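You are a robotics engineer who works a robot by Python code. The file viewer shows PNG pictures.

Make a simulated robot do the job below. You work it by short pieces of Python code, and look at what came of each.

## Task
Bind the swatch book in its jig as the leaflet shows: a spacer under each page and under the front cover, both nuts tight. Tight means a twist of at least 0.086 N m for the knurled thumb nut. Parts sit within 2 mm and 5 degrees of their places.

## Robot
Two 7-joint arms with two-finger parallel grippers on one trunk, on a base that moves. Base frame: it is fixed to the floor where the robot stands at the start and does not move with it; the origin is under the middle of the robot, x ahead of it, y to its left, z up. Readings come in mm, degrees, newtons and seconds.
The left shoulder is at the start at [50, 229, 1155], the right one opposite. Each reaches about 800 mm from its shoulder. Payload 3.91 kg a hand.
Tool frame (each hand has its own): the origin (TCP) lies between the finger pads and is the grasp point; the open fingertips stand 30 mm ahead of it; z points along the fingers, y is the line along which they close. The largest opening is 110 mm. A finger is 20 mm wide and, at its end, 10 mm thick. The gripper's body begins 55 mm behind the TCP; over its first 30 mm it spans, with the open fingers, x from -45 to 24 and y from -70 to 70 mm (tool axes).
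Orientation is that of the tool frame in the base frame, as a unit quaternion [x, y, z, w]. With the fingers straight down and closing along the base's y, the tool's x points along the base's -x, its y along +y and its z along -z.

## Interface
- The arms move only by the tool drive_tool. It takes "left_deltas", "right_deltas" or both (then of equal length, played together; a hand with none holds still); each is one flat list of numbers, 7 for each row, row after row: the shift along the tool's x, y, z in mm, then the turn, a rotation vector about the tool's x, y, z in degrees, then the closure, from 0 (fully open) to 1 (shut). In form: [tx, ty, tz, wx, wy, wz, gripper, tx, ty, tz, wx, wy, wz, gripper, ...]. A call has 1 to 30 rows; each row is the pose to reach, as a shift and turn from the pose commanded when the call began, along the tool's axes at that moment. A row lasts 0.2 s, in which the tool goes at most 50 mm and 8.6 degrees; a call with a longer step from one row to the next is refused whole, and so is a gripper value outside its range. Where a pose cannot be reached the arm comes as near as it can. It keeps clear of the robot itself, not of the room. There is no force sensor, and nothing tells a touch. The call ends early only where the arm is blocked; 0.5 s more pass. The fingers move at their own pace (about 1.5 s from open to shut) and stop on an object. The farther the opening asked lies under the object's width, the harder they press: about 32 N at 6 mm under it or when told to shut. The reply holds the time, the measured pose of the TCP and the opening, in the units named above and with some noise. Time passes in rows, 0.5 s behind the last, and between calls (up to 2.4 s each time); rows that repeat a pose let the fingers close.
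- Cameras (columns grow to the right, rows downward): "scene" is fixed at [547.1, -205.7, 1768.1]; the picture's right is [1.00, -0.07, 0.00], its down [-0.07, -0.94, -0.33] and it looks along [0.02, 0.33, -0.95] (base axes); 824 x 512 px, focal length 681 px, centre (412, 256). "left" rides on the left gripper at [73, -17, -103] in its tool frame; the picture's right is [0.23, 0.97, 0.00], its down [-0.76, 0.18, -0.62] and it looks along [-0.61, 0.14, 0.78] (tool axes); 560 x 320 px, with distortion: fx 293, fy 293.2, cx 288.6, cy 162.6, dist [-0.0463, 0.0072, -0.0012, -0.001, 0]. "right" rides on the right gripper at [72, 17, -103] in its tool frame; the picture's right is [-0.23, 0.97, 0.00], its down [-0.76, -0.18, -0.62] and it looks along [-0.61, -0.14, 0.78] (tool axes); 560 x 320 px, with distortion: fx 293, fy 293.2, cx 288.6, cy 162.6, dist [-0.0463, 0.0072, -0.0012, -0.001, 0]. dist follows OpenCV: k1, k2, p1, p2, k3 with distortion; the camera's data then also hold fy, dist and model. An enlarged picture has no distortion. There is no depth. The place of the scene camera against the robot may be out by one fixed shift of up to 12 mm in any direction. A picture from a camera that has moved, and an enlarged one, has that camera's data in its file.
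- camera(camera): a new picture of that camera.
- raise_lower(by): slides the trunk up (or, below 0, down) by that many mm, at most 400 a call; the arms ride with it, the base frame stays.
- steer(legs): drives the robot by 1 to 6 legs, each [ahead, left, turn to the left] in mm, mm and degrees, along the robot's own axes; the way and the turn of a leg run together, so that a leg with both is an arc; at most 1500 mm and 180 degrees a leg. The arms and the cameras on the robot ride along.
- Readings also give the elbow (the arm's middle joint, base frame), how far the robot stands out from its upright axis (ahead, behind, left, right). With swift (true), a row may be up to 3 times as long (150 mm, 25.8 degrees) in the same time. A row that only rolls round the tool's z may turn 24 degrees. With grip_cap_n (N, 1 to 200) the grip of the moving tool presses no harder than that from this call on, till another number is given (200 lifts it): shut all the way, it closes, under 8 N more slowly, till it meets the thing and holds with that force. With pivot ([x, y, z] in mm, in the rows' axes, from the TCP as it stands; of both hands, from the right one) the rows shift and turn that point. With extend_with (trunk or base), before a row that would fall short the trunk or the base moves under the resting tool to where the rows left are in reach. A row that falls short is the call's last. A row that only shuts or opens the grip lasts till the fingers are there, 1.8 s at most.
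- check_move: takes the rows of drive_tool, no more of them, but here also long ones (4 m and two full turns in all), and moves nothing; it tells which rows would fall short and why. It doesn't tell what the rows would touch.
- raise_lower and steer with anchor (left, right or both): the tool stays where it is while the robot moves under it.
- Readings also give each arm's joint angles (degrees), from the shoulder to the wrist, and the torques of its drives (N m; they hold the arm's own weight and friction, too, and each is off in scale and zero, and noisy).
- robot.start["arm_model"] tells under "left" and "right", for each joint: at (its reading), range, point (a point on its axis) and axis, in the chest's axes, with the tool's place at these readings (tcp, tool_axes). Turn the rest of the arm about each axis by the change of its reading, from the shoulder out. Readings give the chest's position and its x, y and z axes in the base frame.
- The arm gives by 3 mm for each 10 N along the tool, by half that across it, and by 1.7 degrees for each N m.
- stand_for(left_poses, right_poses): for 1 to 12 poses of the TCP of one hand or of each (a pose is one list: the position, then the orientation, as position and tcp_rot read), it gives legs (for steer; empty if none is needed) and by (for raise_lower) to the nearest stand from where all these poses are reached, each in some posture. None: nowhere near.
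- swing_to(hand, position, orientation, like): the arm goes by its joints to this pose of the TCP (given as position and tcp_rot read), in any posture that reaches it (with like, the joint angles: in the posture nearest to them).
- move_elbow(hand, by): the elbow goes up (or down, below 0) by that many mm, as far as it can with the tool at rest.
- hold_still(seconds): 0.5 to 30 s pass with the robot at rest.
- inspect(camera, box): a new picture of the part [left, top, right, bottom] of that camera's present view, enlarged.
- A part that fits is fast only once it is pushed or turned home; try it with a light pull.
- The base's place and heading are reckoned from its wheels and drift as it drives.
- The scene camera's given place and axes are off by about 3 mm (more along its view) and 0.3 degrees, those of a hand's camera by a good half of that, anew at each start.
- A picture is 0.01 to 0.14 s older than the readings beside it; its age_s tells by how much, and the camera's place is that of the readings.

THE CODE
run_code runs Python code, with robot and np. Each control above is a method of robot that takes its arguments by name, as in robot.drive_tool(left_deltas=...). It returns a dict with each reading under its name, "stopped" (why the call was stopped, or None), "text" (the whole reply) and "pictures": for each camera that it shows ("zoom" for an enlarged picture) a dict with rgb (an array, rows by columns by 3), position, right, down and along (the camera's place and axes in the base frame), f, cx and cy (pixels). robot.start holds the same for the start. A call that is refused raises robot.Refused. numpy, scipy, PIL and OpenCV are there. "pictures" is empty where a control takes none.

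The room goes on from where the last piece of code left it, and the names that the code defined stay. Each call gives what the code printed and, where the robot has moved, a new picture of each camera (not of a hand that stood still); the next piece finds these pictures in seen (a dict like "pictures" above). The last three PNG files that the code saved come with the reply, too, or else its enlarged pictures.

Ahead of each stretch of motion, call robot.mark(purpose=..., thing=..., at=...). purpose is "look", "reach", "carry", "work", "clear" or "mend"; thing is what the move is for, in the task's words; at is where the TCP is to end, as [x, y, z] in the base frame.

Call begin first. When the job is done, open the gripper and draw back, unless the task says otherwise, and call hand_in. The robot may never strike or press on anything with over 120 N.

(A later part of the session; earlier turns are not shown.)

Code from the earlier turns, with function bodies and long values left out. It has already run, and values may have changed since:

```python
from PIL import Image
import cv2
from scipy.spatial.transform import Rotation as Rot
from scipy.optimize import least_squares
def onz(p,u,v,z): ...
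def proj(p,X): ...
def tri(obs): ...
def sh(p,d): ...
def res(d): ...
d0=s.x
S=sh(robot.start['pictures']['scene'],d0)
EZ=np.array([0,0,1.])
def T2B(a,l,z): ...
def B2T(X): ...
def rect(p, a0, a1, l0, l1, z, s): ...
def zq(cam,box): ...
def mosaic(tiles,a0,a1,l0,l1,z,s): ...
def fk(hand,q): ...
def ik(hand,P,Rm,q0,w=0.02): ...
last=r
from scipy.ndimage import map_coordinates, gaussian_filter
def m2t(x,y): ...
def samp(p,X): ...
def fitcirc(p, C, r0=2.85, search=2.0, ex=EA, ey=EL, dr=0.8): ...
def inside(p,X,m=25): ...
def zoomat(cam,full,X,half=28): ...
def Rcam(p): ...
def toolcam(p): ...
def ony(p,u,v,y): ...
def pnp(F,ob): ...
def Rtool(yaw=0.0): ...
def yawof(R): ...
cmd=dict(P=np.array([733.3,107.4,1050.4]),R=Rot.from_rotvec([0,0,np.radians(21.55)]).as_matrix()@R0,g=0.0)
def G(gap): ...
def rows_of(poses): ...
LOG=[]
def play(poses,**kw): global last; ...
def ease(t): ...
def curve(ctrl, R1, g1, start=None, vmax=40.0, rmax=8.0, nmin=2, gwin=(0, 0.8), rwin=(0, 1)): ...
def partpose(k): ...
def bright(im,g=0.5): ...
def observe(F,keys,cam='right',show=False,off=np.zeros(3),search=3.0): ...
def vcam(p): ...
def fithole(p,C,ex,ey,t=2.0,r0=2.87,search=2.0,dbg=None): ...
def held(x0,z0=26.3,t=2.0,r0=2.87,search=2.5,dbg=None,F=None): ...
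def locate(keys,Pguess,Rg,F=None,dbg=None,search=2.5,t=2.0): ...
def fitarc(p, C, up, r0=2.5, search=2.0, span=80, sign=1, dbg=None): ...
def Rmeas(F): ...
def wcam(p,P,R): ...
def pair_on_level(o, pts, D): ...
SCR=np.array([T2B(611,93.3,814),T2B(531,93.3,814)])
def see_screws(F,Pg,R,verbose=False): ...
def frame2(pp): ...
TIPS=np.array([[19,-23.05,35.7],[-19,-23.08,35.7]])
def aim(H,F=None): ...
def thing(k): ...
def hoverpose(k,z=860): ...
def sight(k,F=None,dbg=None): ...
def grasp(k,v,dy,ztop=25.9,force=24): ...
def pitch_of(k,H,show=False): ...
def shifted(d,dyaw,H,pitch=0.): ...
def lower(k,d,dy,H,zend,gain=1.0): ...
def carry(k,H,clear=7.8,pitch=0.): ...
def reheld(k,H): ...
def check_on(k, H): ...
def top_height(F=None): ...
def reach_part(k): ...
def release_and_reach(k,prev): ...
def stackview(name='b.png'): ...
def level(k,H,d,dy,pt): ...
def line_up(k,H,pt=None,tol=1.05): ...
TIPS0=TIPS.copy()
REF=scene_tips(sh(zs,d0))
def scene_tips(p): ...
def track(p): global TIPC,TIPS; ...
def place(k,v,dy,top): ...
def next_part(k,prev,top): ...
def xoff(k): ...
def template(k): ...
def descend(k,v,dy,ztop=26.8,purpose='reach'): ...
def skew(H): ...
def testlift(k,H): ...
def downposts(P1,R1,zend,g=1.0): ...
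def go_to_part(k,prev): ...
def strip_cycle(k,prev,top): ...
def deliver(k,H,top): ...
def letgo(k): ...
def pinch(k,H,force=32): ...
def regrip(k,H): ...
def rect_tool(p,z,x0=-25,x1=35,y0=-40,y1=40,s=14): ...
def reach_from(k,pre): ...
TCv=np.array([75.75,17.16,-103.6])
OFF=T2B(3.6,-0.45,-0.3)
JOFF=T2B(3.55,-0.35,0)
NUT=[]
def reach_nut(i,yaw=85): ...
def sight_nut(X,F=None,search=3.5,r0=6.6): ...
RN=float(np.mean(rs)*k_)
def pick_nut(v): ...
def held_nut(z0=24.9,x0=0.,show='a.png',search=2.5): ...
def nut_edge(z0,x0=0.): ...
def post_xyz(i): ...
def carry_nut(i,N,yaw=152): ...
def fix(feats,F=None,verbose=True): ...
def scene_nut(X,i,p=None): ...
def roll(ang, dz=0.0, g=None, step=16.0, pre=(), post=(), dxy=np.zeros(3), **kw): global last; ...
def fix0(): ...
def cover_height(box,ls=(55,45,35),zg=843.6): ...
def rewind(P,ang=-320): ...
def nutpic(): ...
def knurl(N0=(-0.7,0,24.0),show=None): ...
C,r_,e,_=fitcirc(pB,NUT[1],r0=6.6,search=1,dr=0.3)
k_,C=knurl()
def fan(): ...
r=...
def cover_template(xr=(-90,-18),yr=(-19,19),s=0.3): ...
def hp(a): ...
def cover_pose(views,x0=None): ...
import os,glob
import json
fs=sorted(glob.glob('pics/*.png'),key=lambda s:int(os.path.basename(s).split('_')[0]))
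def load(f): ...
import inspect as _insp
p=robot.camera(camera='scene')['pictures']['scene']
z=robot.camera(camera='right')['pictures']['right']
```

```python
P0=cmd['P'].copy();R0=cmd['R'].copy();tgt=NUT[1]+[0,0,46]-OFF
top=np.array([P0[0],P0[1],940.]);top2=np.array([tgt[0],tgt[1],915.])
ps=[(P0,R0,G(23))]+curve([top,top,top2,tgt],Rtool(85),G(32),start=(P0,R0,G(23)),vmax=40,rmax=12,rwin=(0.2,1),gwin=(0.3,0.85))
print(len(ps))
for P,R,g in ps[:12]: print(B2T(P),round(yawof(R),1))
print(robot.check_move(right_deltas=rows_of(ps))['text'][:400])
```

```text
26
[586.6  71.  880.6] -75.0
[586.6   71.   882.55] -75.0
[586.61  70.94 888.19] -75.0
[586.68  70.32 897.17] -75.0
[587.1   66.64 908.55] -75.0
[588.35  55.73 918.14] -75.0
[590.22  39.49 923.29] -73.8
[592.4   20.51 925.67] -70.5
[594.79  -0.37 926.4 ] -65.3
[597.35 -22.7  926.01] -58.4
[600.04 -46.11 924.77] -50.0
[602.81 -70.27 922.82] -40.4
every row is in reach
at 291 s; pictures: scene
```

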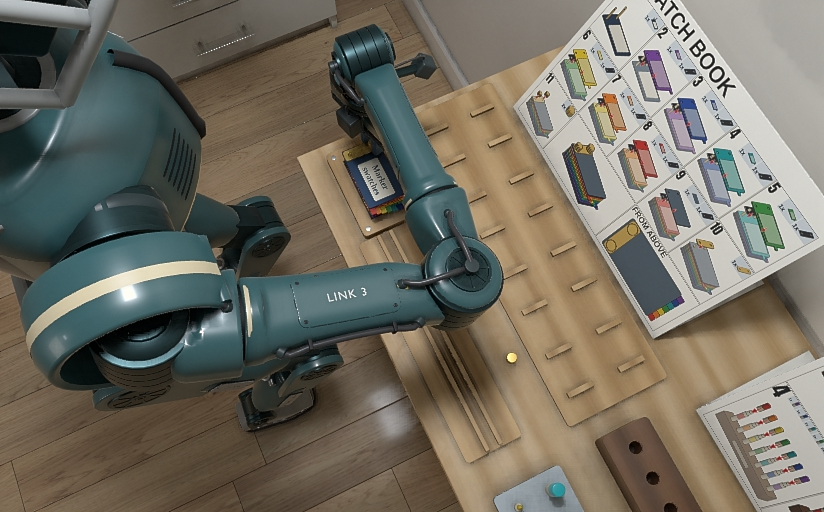

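```python
robot.mark(purpose='reach',thing='thumb nut',at=tgt.tolist())
r=play(ps)
print(r['right_joint angles'])
v1,v2=sight_nut(NUT[1])
stackview();fan()
```

```text
Traceback (most recent call last):
  File "code114", line 2, in <module>
    r=play(ps)
  File "code14", line 17, in play
    r=robot.drive_tool(right_deltas=rows_of(ch),**kw);last=r
Refused: row 12 steps farther than a row can; nothing moved
at 291 s; pictures: scene
```

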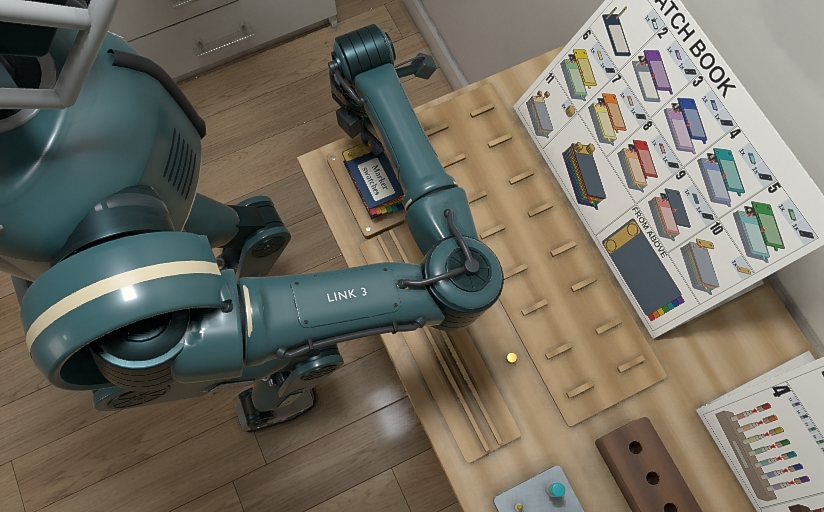

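```python
base=curve([top,top,top2,tgt],R0,G(32),start=(P0,R0,G(23)),vmax=40,nmin=29,gwin=(0.3,0.85))
w=np.r_[np.zeros(5),np.array([.2,.4,.6,.8]),np.ones(16),np.array([.8,.6,.4,.2])];w=np.cumsum(w)/w.sum()
y0=yawof(R0)
ps=[(P0,R0,G(23))]+[(P,Rtool(y0+(85-y0)*s),g) for (P,_,g),s in zip(base,w)]
print(len(ps),np.abs(np.diff([yawof(R) for _,R,_ in ps])).max())
for P,R,g in ps[:9]: print(B2T(P),round(yawof(R),1))
robot.mark(purpose='reach',thing='thumb nut',at=tgt.tolist())
r=play(ps)
print(r['right_joint angles'])
v1,v2=sight_nut(NUT[1])
stackview();fan()
```

```text
30 8.000000000000014
[586.6  71.  880.6] -75.0
[586.6   71.   882.06] -75.0
[586.6   70.98 886.28] -75.0
[586.63  70.73 893.08] -75.0
[586.79  69.33 902.11] -75.0
[587.39  64.08 912.  ] -75.0
[588.64  53.2  919.31] -73.4
[590.29  38.88 923.41] -70.2
[592.16  22.57 925.51] -65.4
t 297.8 cmd [ 629.05 -298.83  857.3 ] err [ 0.27  0.63 -1.  ] rot [-0.09  0.14  0.2 ] gap 32.2 stop None
[73.2, 70.6, -90.1, 105.4, -99.7, 76.3, -139.2]
nut from TCP [  0.46   1.79 -46.05] r 6.503 e 0.021 by size [  1.57   1.47 -48.29] vs map [-0.09  1.29  0.  ]
label ends [ 50.28 -14.42] length 64.7
at 298 s; pictures: scene, right, a.png, b.png
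```

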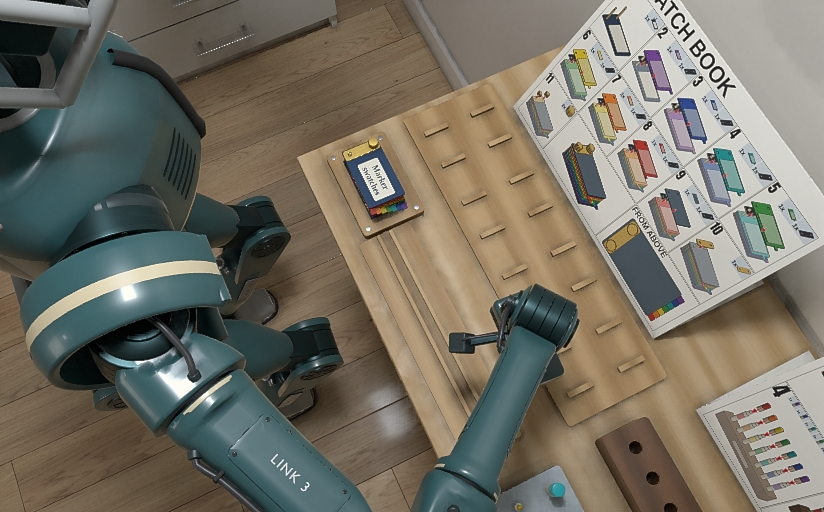

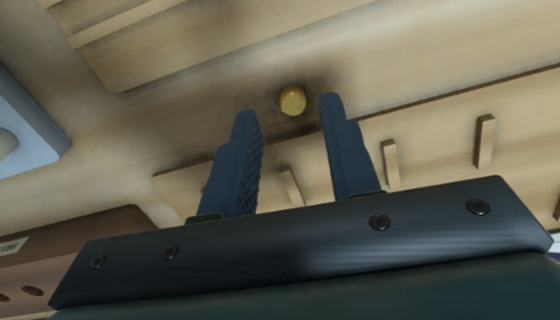

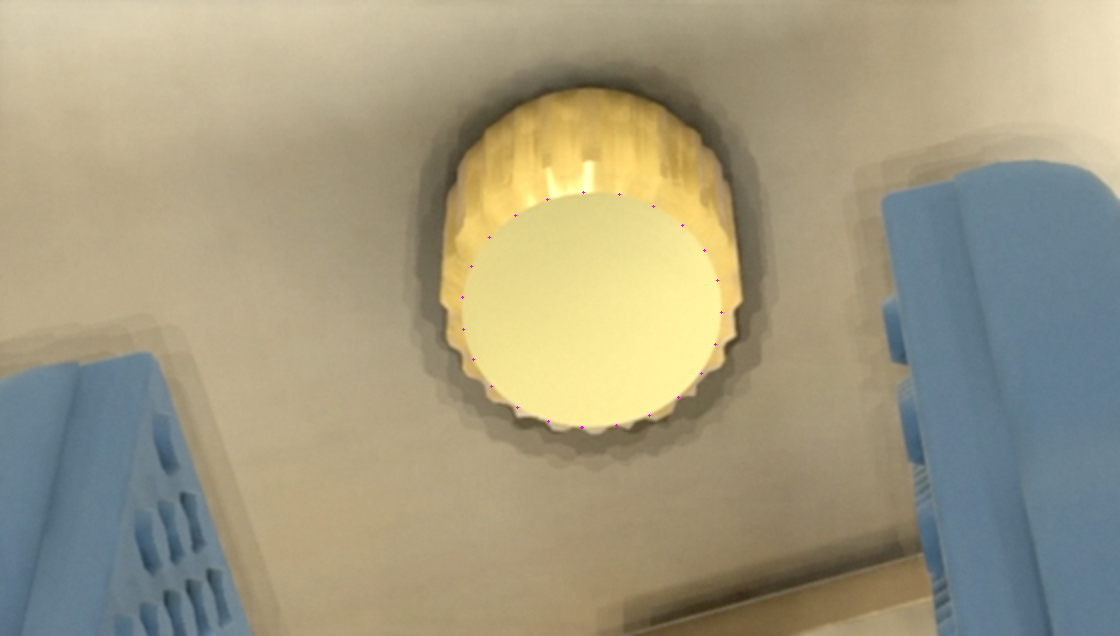

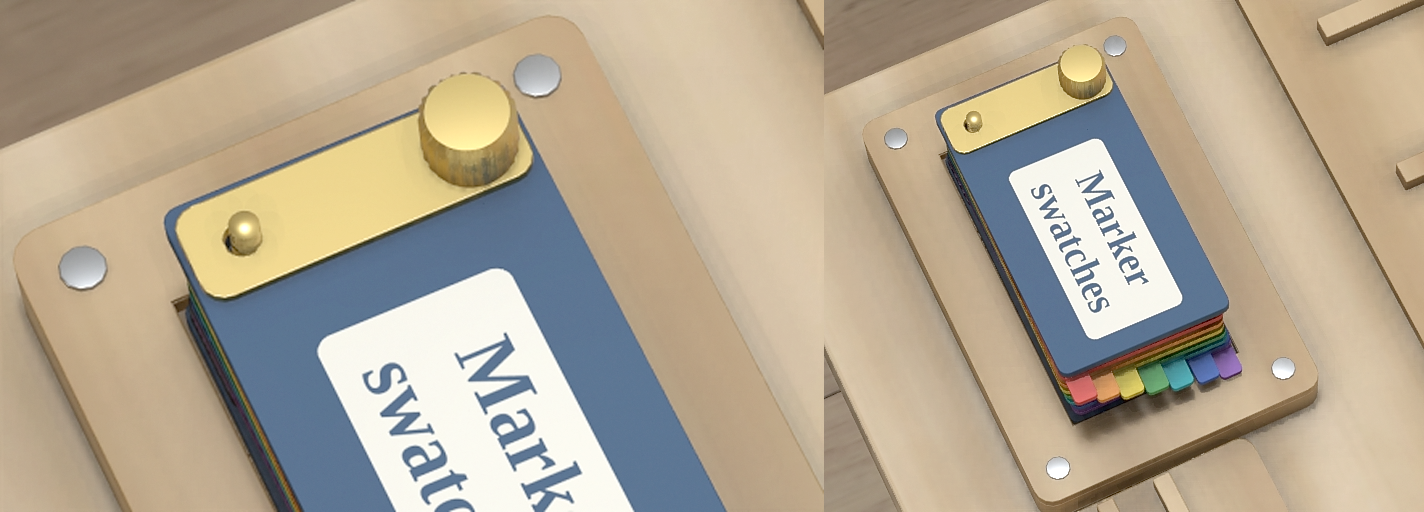

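```python
v=T2B(1.45,1.5,-48.1)
r=pick_nut(v)
N2=held_nut(24.9)
print(nut_edge(24.9))
```

```text
t 300.1 cmd [ 630.5  -297.33  834.1 ] err [ 0.79 -0.79 -1.7 ] rot [0.14 0.09 0.2 ] gap 14.7 stop None
nut top in tool [ 1.45  0.08 24.9 ] r 6.625 e 0.084 by size [ 1.93  0.18 24.08]
(np.float64(1.500000000000003), np.float32(5.0969167))
at 300 s; pictures: scene, right, a.png
```

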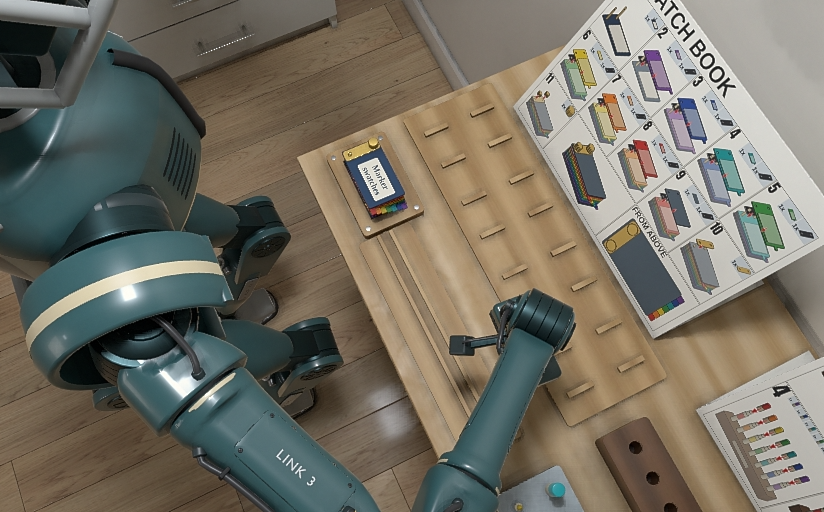

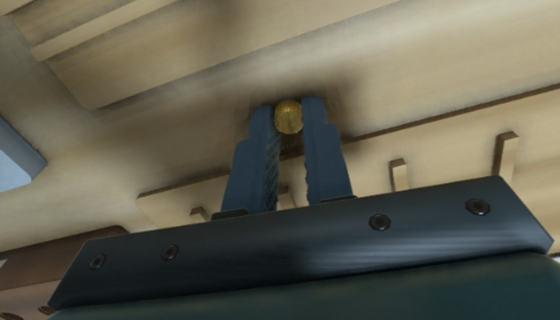

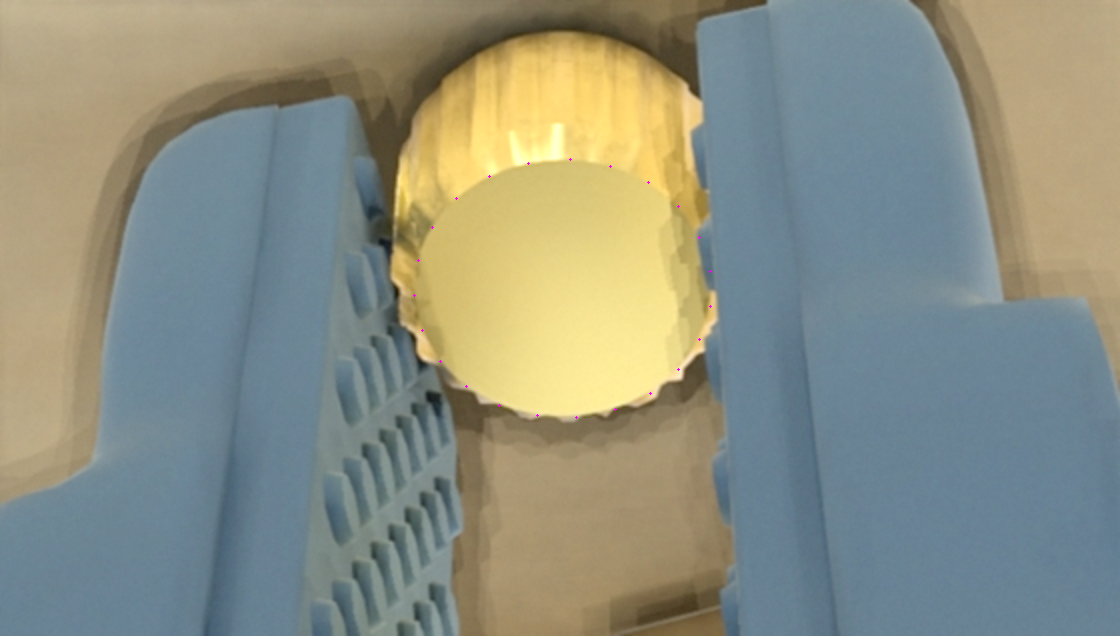

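```python
def nut_fit2(z0=24.9,x0=1.4,n=3):
    out=[]
    for k in range(n):
        F=robot.camera(camera='right')['pictures']['right'];V=vcam(F);X=np.array([x0,0,z0]);z=vcam(zoomat('right',V,X))
        pts=[]
        for a in np.r_[np.linspace(-55,45,41),np.linspace(135,225,37)]:
            t=np.radians(a);rr=np.arange(RN-0.55,RN+0.55,0.01);tt=t+np.radians(np.linspace(-1,1,5))
            U=np.stack([np.cos(tt),np.sin(tt),0*tt],1)
            pr=samp(z,X+rr[:,None,None]*U[None]).mean(1);pr=gaussian_filter(pr,(4,0))
            g=np.linalg.norm(np.gradient(pr,axis=0),axis=1);j=g.argmax()
            pts.append((X[0]+rr[j]*np.cos(t),rr[j]*np.sin(t),g[j]))
        pts=np.array(pts)
        s=least_squares(lambda p:np.hypot(pts[:,0]-p[0],pts[:,1]-p[1])-p[2],[x0,0,RN],loss='cauchy',f_scale=0.03)
        C=np.array([s.x[0],s.x[1],z0]);Cs=TCv+(C-TCv)*RN/s.x[2]
        print(np.round(s.x,3),'med',np.median(np.abs(s.fun)).round(3),'by size',Cs,'cam z',F['position'][2]);out.append(Cs)
    return np.mean(out,0)
N2=nut_fit2();print(N2)
for k in range(4):
    F=robot.camera(camera='right')['pictures']['right'];R=Rmeas(F);print(B2T(F['position']-R@np.array([72,17,-103.])-cmd['P']))
```

```text
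[1.46 0.05 6.62] med 0.015 by size [ 1.87  0.15 24.19] cam z 938.1
[1.47 0.05 6.62] med 0.02 by size [ 1.86  0.14 24.22] cam z 938.1
[1.47 0.06 6.62] med 0.018 by size [ 1.87  0.15 24.2 ] cam z 938.1
[ 1.87  0.15 24.2 ]
[0.44 0.16 0.92]
[0.44 0.16 0.92]
[0.44 0.16 0.92]
[0.44 0.16 0.92]
at 300 s; pictures: 970_zoom.png, 972_zoom.png, 974_zoom.png
```

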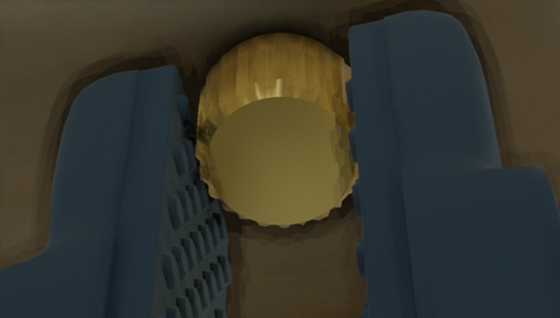

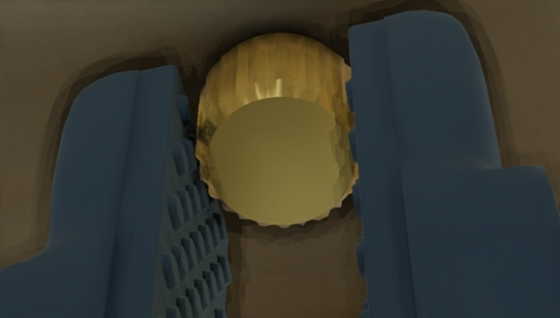

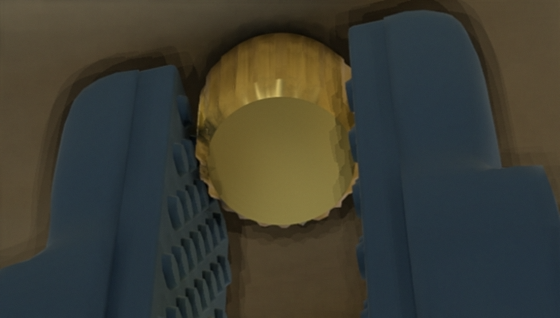

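```python
N2=np.array([1.8,0.1,24.3])
R=Rtool(152);tgt=post_xyz(1)+[0,0,2.6+3.0+11.8]-R@N2-JOFF+T2B(-0.2,1.1,0)
P0=cmd['P'].copy();a=np.array([P0[0],P0[1],925.]);b=np.array([tgt[0],tgt[1],935.])
ps=curve([a,a,b,b,tgt],R,1.0,vmax=36,rmax=8.3,rwin=(0.15,0.92))
for P,R_,_ in ps: print(B2T(P),round(yawof(R_),1))
print(robot.check_move(right_deltas=rows_of(ps))['text'][:400])
robot.mark(purpose='carry',thing='thumb nut',at=tgt.tolist())
r=play(ps)
print(r['right_joint angles'],r['right_joint torques'])
N2b=nut_fit2(24.3,1.8,1)
stackview()
```

```text
[ 630.5  -297.33  837.7 ] 85.0
[ 630.47 -297.21  847.99] 85.0
[ 630.17 -295.84  864.1 ] 85.0
[ 628.53 -288.32  883.75] 86.2
[ 624.33 -269.13  899.81] 88.9
[ 618.5  -242.44  909.82] 93.0
[ 611.83 -211.93  916.29] 98.1
[ 604.66 -179.13  920.73] 104.1
[ 597.2  -145.02  923.81] 110.6
[ 589.65 -110.45  925.88] 117.4
[582.16 -76.23 927.09] 124.2
[574.93 -43.14 927.5 ] 130.8
[568.12 -11.98 927.05] 137.0
[561.9   16.47 925.53] 142.4
[556.47  41.3  922.47] 146.9
[552.12  61.21 916.52] 150.1
[549.8   71.83 905.16] 151.8
[549.52  73.12 895.  ] 152.0
[549.51  73.14 891.4 ] 152.0
every row is in reach
t 304.3 cmd [549.51  73.14 891.4 ] err [-0.16 -0.68  0.3 ] rot [0.   0.   0.08] gap 14.7 stop None
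[79.2, 14.7, -94.0, 110.8, -102.0, 87.4, -145.3] [11.73, -0.44, 8.37, 1.18, -0.1, -0.02, 0.05]
[1.84 0.13 6.56] med 0.021 by size [ 1.61  0.08 24.69] cam z 995.2
at 304 s; pictures: scene, right, b.png
```

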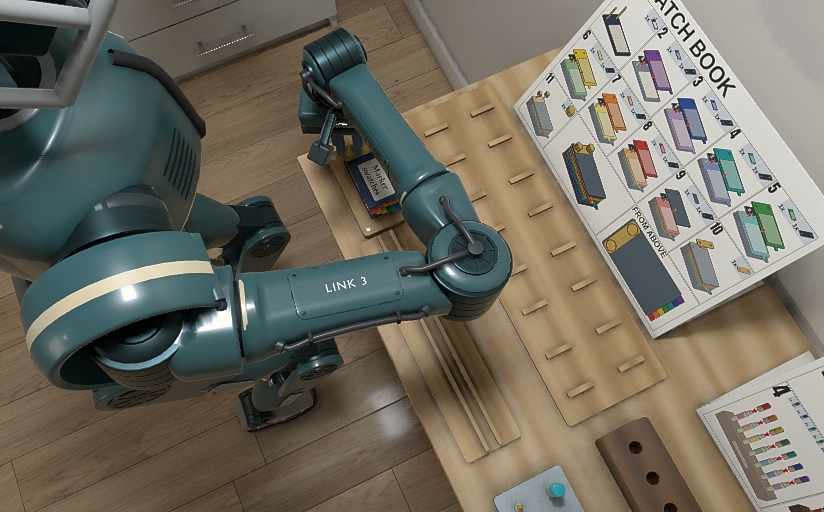

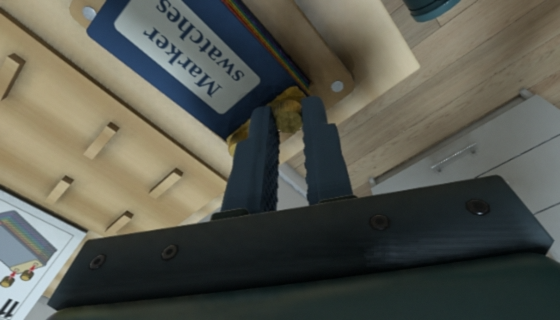

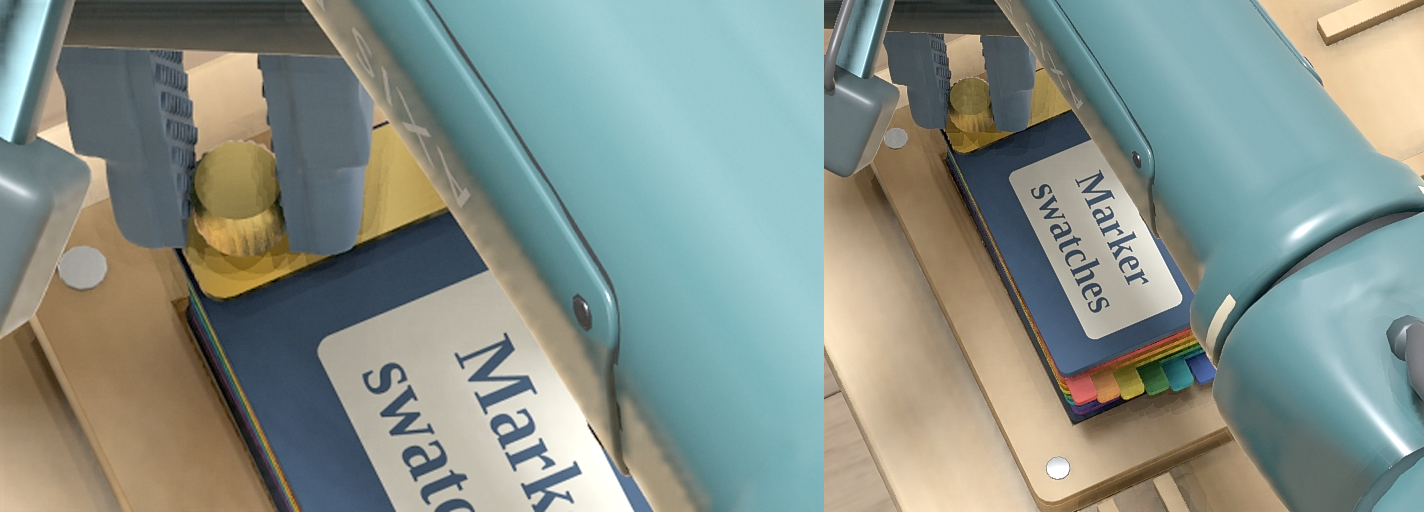

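```python
import glob,os
fs=sorted(glob.glob('pics/*'),key=os.path.getmtime)[-32:];print(fs)
P,R=fix([('screw',SCR[1])])
Nn=np.array([1.7,0.1,24.5])
print('hand: nut minus post',B2T(P+R@Nn-post_xyz(1)))
scene_nut(P+R@Nn,1)
print(B2T(post_xyz(1)),REF,TIPS-TIPS0)
```

```text
['pics/509_zoom.json', 'pics/797_zoom.png', 'pics/194_right.png', 'pics/501_right.json', 'pics/506_zoom.json', 'pics/482_right.png', 'pics/658_right.png', 'pics/755_left.png', 'pics/905_right.json', 'pics/125_zoom.json', 'pics/713_left.json', 'pics/455_right.json', 'pics/463_zoom.png', 'pics/598_right.json', 'pics/833_zoom.png', 'pics/432_zoom.png', 'pics/929_right.json', 'pics/201_right.json', 'pics/505_right.json', 'pics/534_right.json', 'pics/816_right.json', 'pics/488_right.png', 'pics/131_zoom.json', 'pics/331_zoom.png', 'pics/346_zoom.json', 'pics/031_zoom.png', 'pics/935_zoom.json', 'pics/542_zoom.png', 'pics/719_right.png', 'pics/439_right.json', 'pics/564_zoom.json', 'pics/123_zoom.png']
  screw [-1.16  1.22  0.  ] 3.85 0.025
TCP [553.17  70.36 891.99] minus cmd [ 3.66 -2.77  0.59] minus reading [ 1.16 -1.22  0.  ] res 0.0 yaw 152.0
hand: nut minus post [-0.1  -1.16 17.78]
scene: nut minus post [-0.04 -1.32] at z 867.5 r 6.59 e 0.04
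[552.33  70.14 849.7 ] [[589.78  69.83 850.  ]
 [551.76  69.8  850.  ]] [[ 0.27 -0.24  0.  ]
 [ 0.33 -0.08  0.  ]]
at 304 s; pictures: 987_zoom.png, 988_zoom.png
```

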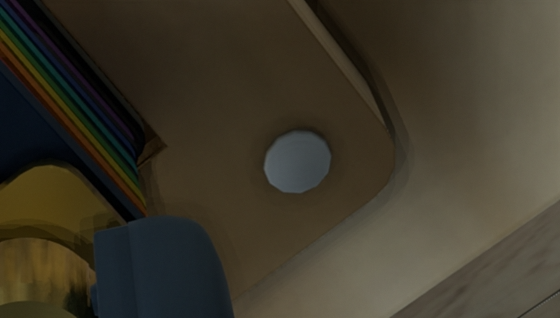

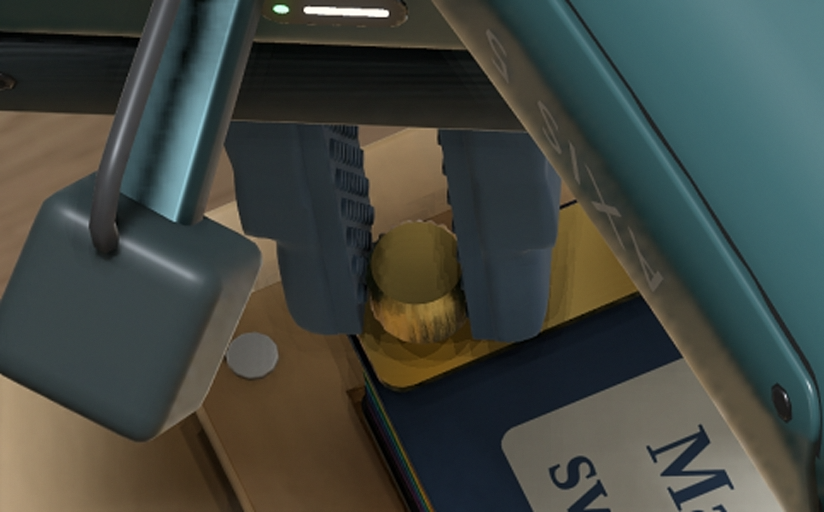

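```python
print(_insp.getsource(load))
try: p960=load('pics/960_zoom')
except Exception as e:
    print(e);p960=load('960_zoom')
p960=sh(p960,d0)
C,r_,e=fitarc(p960,T2B(551.9,70.1,850),EZ,r0=2.55,search=2.0,span=85)
t1=B2T(onz(p960,*proj(p960,C)[0],850));print(t1,r_,e,'shift vs REF',t1-REF[1])
scene_nut(post_xyz(0)+[0,0,856.5-849.7],0,p960)
```

```text
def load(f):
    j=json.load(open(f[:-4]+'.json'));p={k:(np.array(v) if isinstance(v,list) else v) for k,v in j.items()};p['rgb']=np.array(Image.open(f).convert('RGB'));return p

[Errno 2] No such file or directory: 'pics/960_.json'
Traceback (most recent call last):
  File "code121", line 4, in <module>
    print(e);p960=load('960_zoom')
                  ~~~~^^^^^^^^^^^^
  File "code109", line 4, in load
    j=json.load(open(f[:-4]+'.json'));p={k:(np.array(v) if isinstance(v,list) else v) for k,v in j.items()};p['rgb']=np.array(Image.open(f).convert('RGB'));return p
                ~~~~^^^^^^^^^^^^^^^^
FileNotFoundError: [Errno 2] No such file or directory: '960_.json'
at 304 s; pictures: none, as the robot has not moved
```

```python
p960=sh(load('pics/960_zoom.png'),d0)
C,r_,e=fitarc(p960,T2B(551.9,70.1,850),EZ,r0=2.55,search=2.0,span=85)
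t1=B2T(onz(p960,*proj(p960,C)[0],850));print(t1,r_,e,'shift vs REF',t1-REF[1])
scene_nut(post_xyz(0)+[0,0,856.5-849.7],0,p960)
```

```text
[552.05  69.74 850.  ] 2.541094876577382 0.02323243028178812 shift vs REF [ 0.28 -0.06  0.  ]
scene: nut minus post [0.04 0.15] at z 856.5 r 6.61 e 0.022
at 304 s; pictures: none, as the robot has not moved
```

```python
R=cmd['R'].copy();P0=cmd['P'].copy()
tgt=P0+T2B(0.07,1.15,0);tgt[2]=883.6
mid=tgt.copy();mid[2]=P0[2]-0.5
robot.mark(purpose='carry',thing='thumb nut',at=tgt.tolist())
r=play(curve([mid,mid,tgt],R,1.0,vmax=2.6))
print(r['right_joint torques'])
P,R=fix([('screw',SCR[1])])
N2c=nut_fit2(24.5,1.7,1)
print('hand: nut minus post',B2T(P+R@Nn-post_xyz(1)))
scene_nut(P+R@Nn,1)
stackview()
```

```text
t 305.3 cmd [549.58  74.29 883.6 ] err [-0.53 -0.96  2.  ] rot [-0.11 -0.04  0.08] gap 14.7 stop None
[10.5, -0.68, 6.4, 1.31, -0.17, -0.21, 0.1]
  screw [-0.57  0.24  0.  ] 3.84 0.026
TCP [552.9   71.83 885.77] minus cmd [ 3.32 -2.46  2.17] minus reading [ 0.57 -0.24  0.  ] res 0.0 yaw 152.1
[1.78 0.11 6.58] med 0.022 by size [ 1.73  0.1  24.6 ] cam z 988.9
hand: nut minus post [-0.34  0.27 11.57]
scene: nut minus post [-0.27  0.19] at z 861.3 r 6.69 e 0.083
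at 305 s; pictures: scene, right, b.png
```

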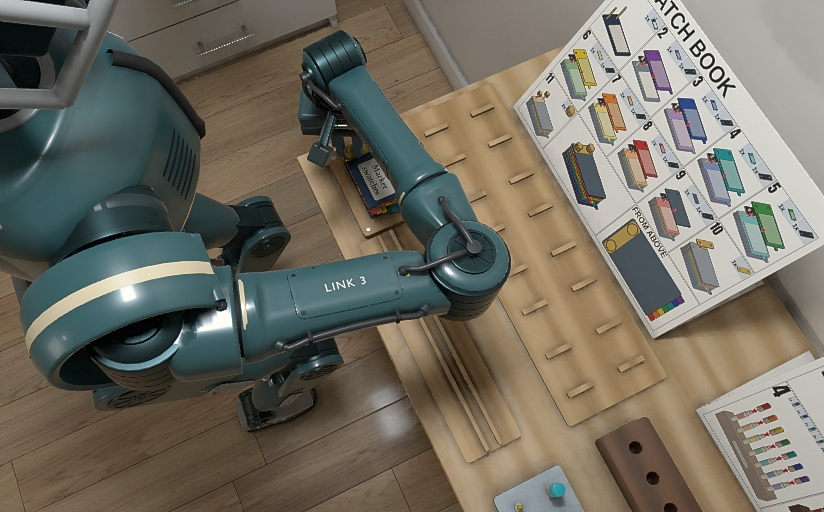

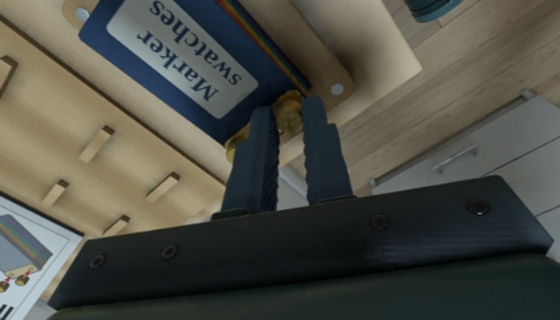

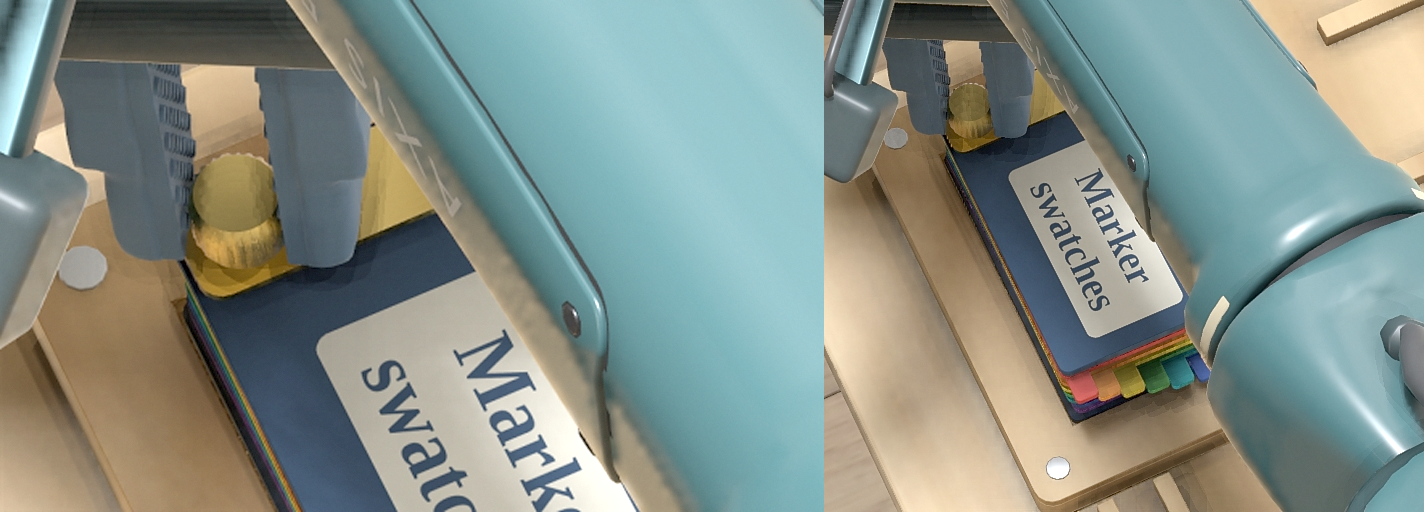

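```python
for c,r in LOG[-22:]:
    print(r['time_s'],B2T(c['P']),round(yawof(c['R']),1),'err',B2T(np.array(r['right_position'])-c['P']),'q7',r['right_joint angles'][6],'tq',r['right_joint torques'],r['right_finger_gap'])
print(B2T(post_xyz(0)),B2T(post_xyz(1)))
```

```text
235.5 [586.4  70.9 883.4] 156.0 err [-0.15  0.5  -0.4 ] q7 -155.5 tq [12.84, -0.67, 8.77, 0.74, -0.1, 0.05, 0.08] 14.4
238.2 [586.4  70.9 882.9] 0.0 err [-0.06  1.    0.6 ] q7 -0.7 tq [11.71, -0.11, 8.2, 1.89, -0.03, 0.47, 0.11] 14.4
244.6 [586.4  70.6 882.4] -164.0 err [-1.11 -0.   -0.9 ] q7 159.5 tq [11.83, -3.05, 8.57, 2.38, -0.04, 0.12, 0.13] 14.3
252.7 [586.6  70.7 882.6] 86.0 err [ 0.55 -0.3  -1.7 ] q7 -85.8 tq [12.85, -1.54, 8.72, 0.84, -0.02, 0.13, 0.04] 14.3
254.6 [586.6  70.7 882.3] 0.0 err [ 0.77 -0.82 -1.6 ] q7 -0.8 tq [12.85, -0.74, 9.4, 1.16, -0.17, 0.09, 0.11] 14.3
259.5 [586.6  70.7 882.1] -52.0 err [ 0.36 -0.76 -1.6 ] q7 50.5 tq [12.41, -1.41, 8.83, 1.5, -0.18, 0.21, 0.08] 14.3
266.3 [586.6  70.7 880.9] -162.0 err [-1.37  0.57  0.1 ] q7 157.3 tq [11.67, -0.35, 7.78, 2.04, -0.07, 0.71, 0.13] 14.3
267.4 [586.6  70.7 880.9] -162.0 err [0.93 0.95 0.  ] q7 157.0 tq [12.51, -2.33, 8.14, 2.68, -0.07, 0.06, 0.03] 23.5
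271.8 [586.6  70.6 882.2] 156.0 err [-0.85  0.35  0.2 ] q7 -155.4 tq [12.82, -0.88, 8.63, 1.15, -0.06, 0.08, 0.05] 14.3
274.5 [586.6  70.6 881.1] 0.0 err [0.56 1.19 0.5 ] q7 -0.5 tq [12.14, 0.91, 7.79, 1.24, -0.16, 0.89, 0.13] 14.2
277.4 [586.6  71.1 880.8] -163.0 err [ 0.79 -1.44 -0.1 ] q7 158.6 tq [10.88, -1.9, 7.3, 2.01, -0.1, 0.34, 0.14] 14.2
281.5 [586.6  71.  881.8] 87.0 err [ 0.33 -1.16 -1.4 ] q7 -86.7 tq [12.48, 0.42, 9.0, 0.53, -0.19, 0.28, 0.13] 14.6
283.4 [586.6  71.  880.9] -1.0 err [-0.83 -0.27  0.7 ] q7 0.3 tq [12.37, -1.93, 9.0, 1.27, -0.03, 0.11, 0.19] 14.2
285.9 [586.6  71.  880.6] -25.0 err [-0.7  -0.21  0.9 ] q7 23.8 tq [11.31, -1.47, 7.91, 1.34, -0.16, 0.04, 0.21] 13.9
288.0 [586.6  71.  880.6] -25.0 err [0.71 0.09 0.1 ] q7 23.9 tq [12.45, -1.59, 8.65, 1.79, -0.11, 0.0, 0.07] 23.0
288.8 [586.6  71.  881.2] -25.0 err [0.41 0.96 0.5 ] q7 23.9 tq [12.68, -1.75, 8.72, 1.73, -0.09, 0.02, 0.11] 14.0
290.0 [586.6  71.  880.9] -50.0 err [0.6  0.89 0.7 ] q7 48.4 tq [12.03, -1.27, 8.85, 1.6, -0.03, 0.06, 0.27] 13.9
291.3 [586.6  71.  880.6] -75.0 err [0.43 0.74 0.9 ] q7 73.0 tq [11.58, -1.95, 8.06, 1.4, -0.13, 0.03, 0.16] 14.1
297.8 [ 629.05 -298.83  857.3 ] 85.0 err [ 0.27  0.63 -1.  ] q7 -139.2 tq [9.05, 1.99, 8.51, 1.24, -0.07, -0.05, 0.05] 32.2
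300.1 [ 630.5  -297.33  834.1 ] 85.0 err [ 0.79 -0.79 -1.7 ] q7 -139.2 tq [9.64, 3.58, 8.54, 1.26, -0.07, 0.04, 0.09] 14.7
304.3 [549.51  73.14 891.4 ] 152.0 err [-0.16 -0.68  0.3 ] q7 -145.3 tq [11.73, -0.44, 8.37, 1.18, -0.1, -0.02, 0.05] 14.7
305.3 [549.58  74.29 883.6 ] 152.0 err [-0.53 -0.96  2.  ] q7 -145.3 tq [10.5, -0.68, 6.4, 1.31, -0.17, -0.21, 0.1] 14.7
[590.27  70.01 849.7 ] [552.33  70.14 849.7 ]
at 305 s; pictures: none, as the robot has not moved
```

```python
def roll_piv(ang,piv,dz,dxy,step=14.,g=1.0,**kw):
    global last
    piv=np.array(piv,float);R0=cmd['R'].copy()
    n=int(np.ceil(abs(ang)/step))+1;t=np.r_[0.5,np.ones(n-2),0.5];t=np.cumsum(t)/t.sum();rows=[]
    for s in t:
        sh_=R0.T@(dxy*min(1,s/0.35)-dz*s*EZ);rows+=list(sh_)+[0,0,ang*s,g]
    r=robot.drive_tool(right_deltas=[float(round(x,4)) for x in rows],pivot=piv.tolist(),**kw);last=r
    R1=R0@Rot.from_rotvec([0,0,np.radians(ang)]).as_matrix()
    cmd['P']=cmd['P']+R0@piv+R0@sh_-R1@piv;cmd['R']=R1;cmd['g']=g
    Rm=Rot.from_quat(r['right_tcp_rot']).as_matrix();LOG.append((dict(cmd),r))
    print('t',r['time_s'],'cmd',B2T(cmd['P']),'err',B2T(np.array(r['right_position'])-cmd['P']),'rot',np.degrees(B2T(Rot.from_matrix(Rm@cmd['R'].T).as_rotvec())),'gap',r['right_finger_gap'],'q7',r['right_joint angles'][6],'torques',r['right_joint torques'],'stop',r['stopped'])
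    if r['stopped']: print(r['text']);raise RuntimeError('stopped')
    return r
piv=np.array([1.7,0.1,0]);ctr=cmd['P']+cmd['R']@piv;print(B2T(ctr))
dxy=(T2B(548.7,71.1,0)-ctr)*[1,1,0];print(B2T(dxy))
k0,_=knurl((1.7,0.1,24.6))
robot.mark(purpose='work',thing='thumb nut',at=(ctr+dxy-[0,0,1.3]).tolist())
r=roll_piv(316,piv,1.3,dxy)
TURN2=316
k1,C1=knurl((1.7,0.1,24.6));print(C1)
N2c=nut_fit2(24.5,1.7,1)
Image.fromarray(cv2.resize(np.vstack([k0,k1]),None,fx=3,fy=2)).save('c.png')
stackview();fan()
```

```text
[548.7   72.83 883.6 ]
[ 0.   -1.73 -0.  ]
t 310.5 cmd [548.33  72.76 882.3 ] err [-0.67  0.04  1.9 ] rot [0.25 0.07 0.45] gap 14.7 q7 165.9 torques [10.38, -2.13, 5.51, 2.06, 0.12, 0.33, 0.15] stop None
[ 1.52 -0.01 24.6 ]
[1.58 0.03 6.55] med 0.01 by size [ 1.18 -0.06 25.18] cam z 987.9
label ends [ 47.08 -16.2 ] length 63.28
at 311 s; pictures: scene, right, c.png, b.png
```

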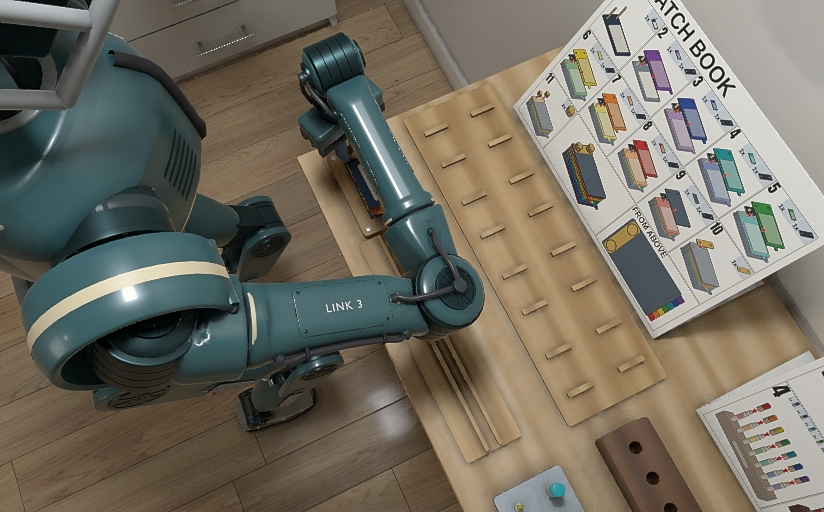

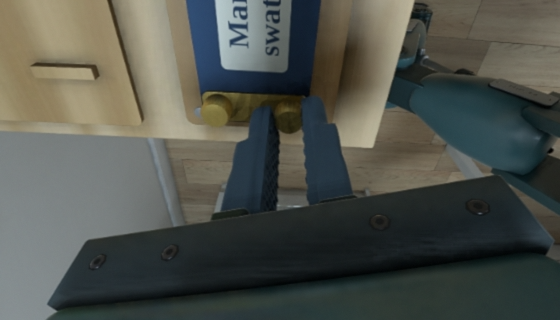

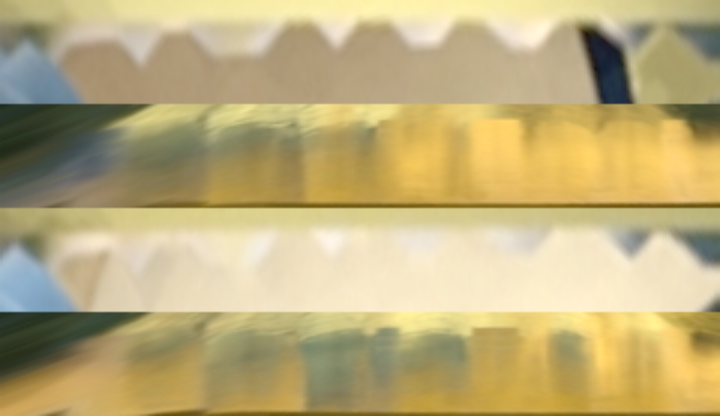

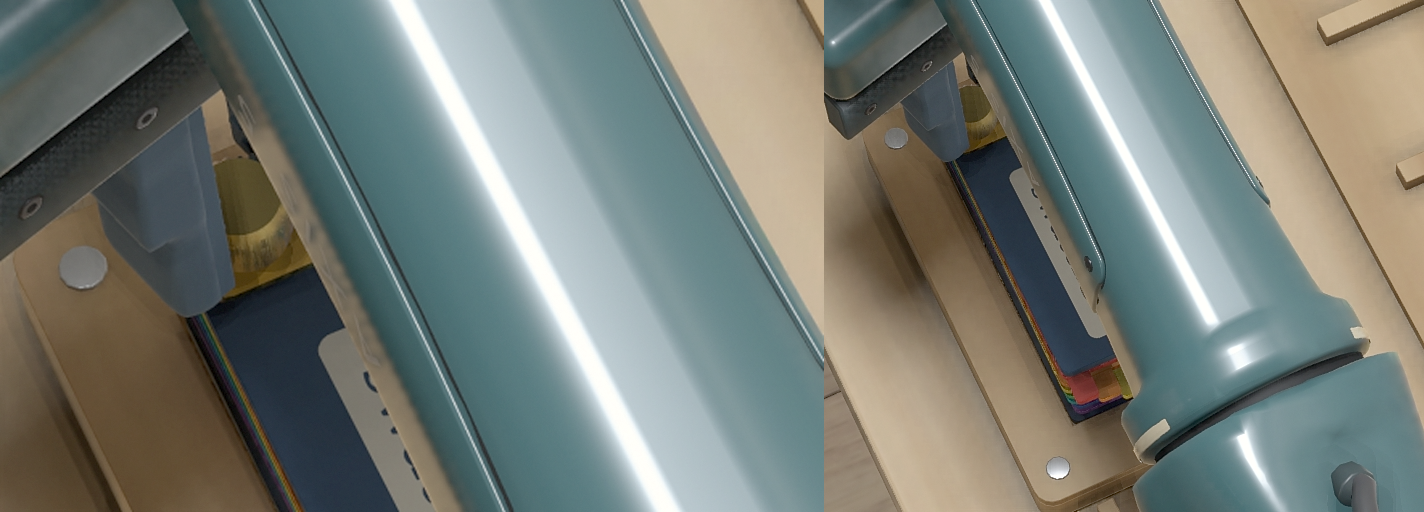

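```python
def nut_z(i,z0,p=None):
    X=post_xyz(i).copy();X[2]=z0
    u,v=proj(S,X)[0];p=p or sh(zq('scene',[u-40,v-25,u+40,v+25]),d0)
    C,r_,e,_=fitcirc(p,X,r0=RN,search=3.0,dr=0.4)
    post=T2B(*(REF[i]+(TIPS-TIPS0)[i]));d=C-p['position'];d/=-d[2]
    # the height at which the ray passes nearest to the post's axis
    k=np.dot((post-C)[:2],d[:2])/np.dot(d[:2],d[:2]);Q=C+k*d
    print('nut',i,'top z',Q[2].round(2),'off axis',np.linalg.norm((Q-post)[:2]).round(2),'r',round(r_,2),'e',round(e,3));return Q[2]
nut_z(0,856.5,p960)
r=rewind(T2B(548.6,71.5,884.3),-328)
k0,C0=knurl((0,0,24.5));print(C0)
N2c=nut_fit2(24.5,C0[0],1)
nut_z(1,860)
stackview()
```

```text
nut 0 top z 856.78 off axis 0.01 r 6.61 e 0.022
t 315.5 cmd [548.6  71.5 884.3] err [ 0.25  0.51 -0.3 ] rot [0.1  0.05 0.31] gap 14.6 q7 -156.0 torques [12.2, -0.94, 8.35, 1.09, -0.13, 0.08, 0.09] stop None
[-0.4  -0.09 24.5 ]
[-0.43 -0.08  6.61] med 0.014 by size [-0.14 -0.01 24.  ] cam z 988.3
nut 1 top z 860.26 off axis 0.15 r 6.64 e 0.057
at 316 s; pictures: scene, right, b.png
```

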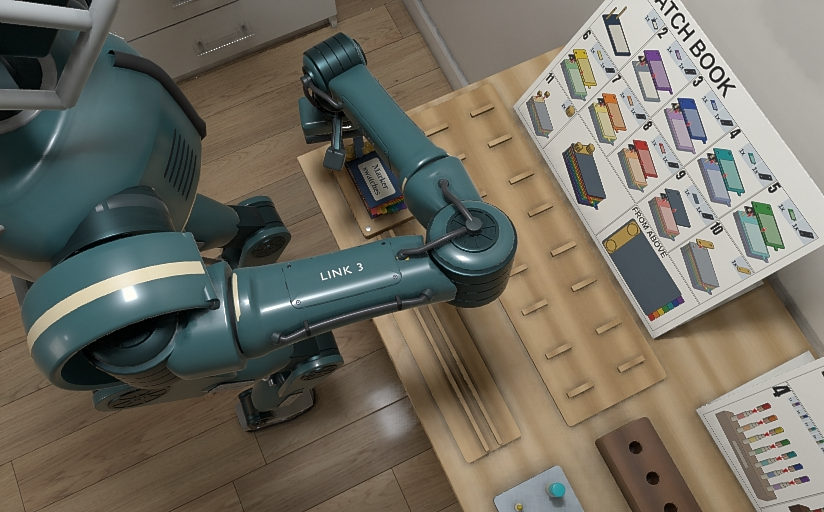

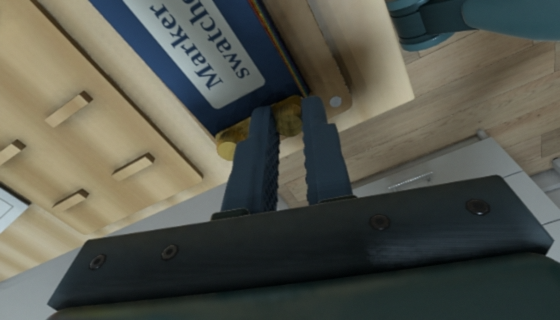

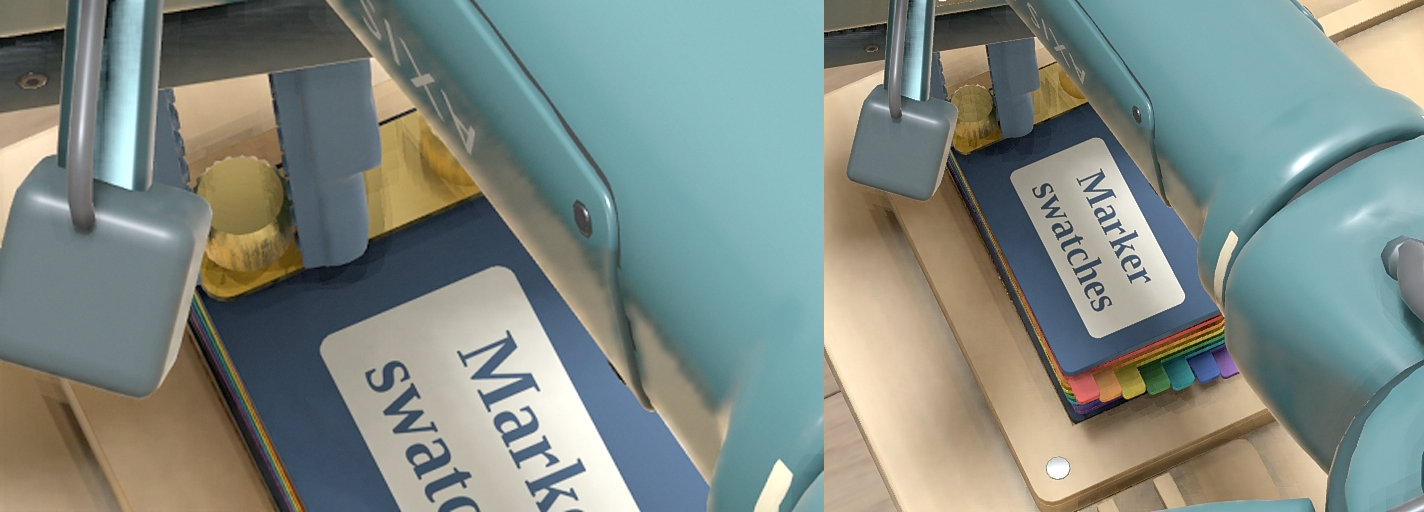

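```python
strips=[]
for zre in (883.4,882.6):
    ka,Ca=knurl((0,0,24.3))
    robot.mark(purpose='work',thing='thumb nut',at=(cmd['P']-[0,0,1.3]).tolist())
    r=roll(324,1.3,g=1.0,dxy=T2B(0,-0.4,0));TURN2+=324
    kb,Cb=knurl((0,0,24.3));print('nut in tool',Ca,Cb);strips+=[ka,kb]
    r=rewind(T2B(548.6,71.5,zre),-324)
    print('turned',TURN2);nut_z(1,861.1-TURN2/360*0.93)
Image.fromarray(cv2.resize(np.vstack(strips),None,fx=3,fy=2)).save('c.png')
stackview();fan()
```

```text
t 320.3 cmd [548.6  71.1 883. ] err [-1.46  0.94  0.  ] rot [ 0.16 -0.   -0.01] gap 14.6 q7 162.6 torques [11.06, -2.8, 8.14, 2.35, -0.1, 0.22, 0.07] stop None
nut in tool [-0.28 -0.06 24.3 ] [-0.28 -0.05 24.3 ]
t 325.1 cmd [548.6  71.5 883.4] err [-1.4   0.41 -0.7 ] rot [0.21 0.1  0.24] gap 13.7 q7 -155.9 torques [12.23, -1.27, 8.31, 1.08, -0.08, 0.08, 0.08] stop None
turned 640
nut 1 top z 859.22 off axis 0.29 r 6.67 e 0.086
t 330.1 cmd [548.6  71.1 882.1] err [-1.78 -1.51 -0.5 ] rot [ 0.16 -0.16 -0.01] gap 13.7 q7 162.6 torques [10.59, -1.85, 7.13, 2.2, -0.18, 0.3, 0.1] stop None
nut in tool [-0.59 -0.09 24.3 ] [-0.6 -0.1 24.3]
t 335.1 cmd [548.6  71.5 882.6] err [-1.45 -0.53  0.1 ] rot [0.1  0.05 0.08] gap 14.4 q7 -155.6 torques [12.07, -0.87, 8.5, 1.02, -0.05, 0.04, 0.09] stop None
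turned 964
nut 1 top z 858.02 off axis 0.57 r 6.74 e 0.1
label ends [ 50.06 -14.54] length 64.6
at 335 s; pictures: scene, c.png, b.png
```

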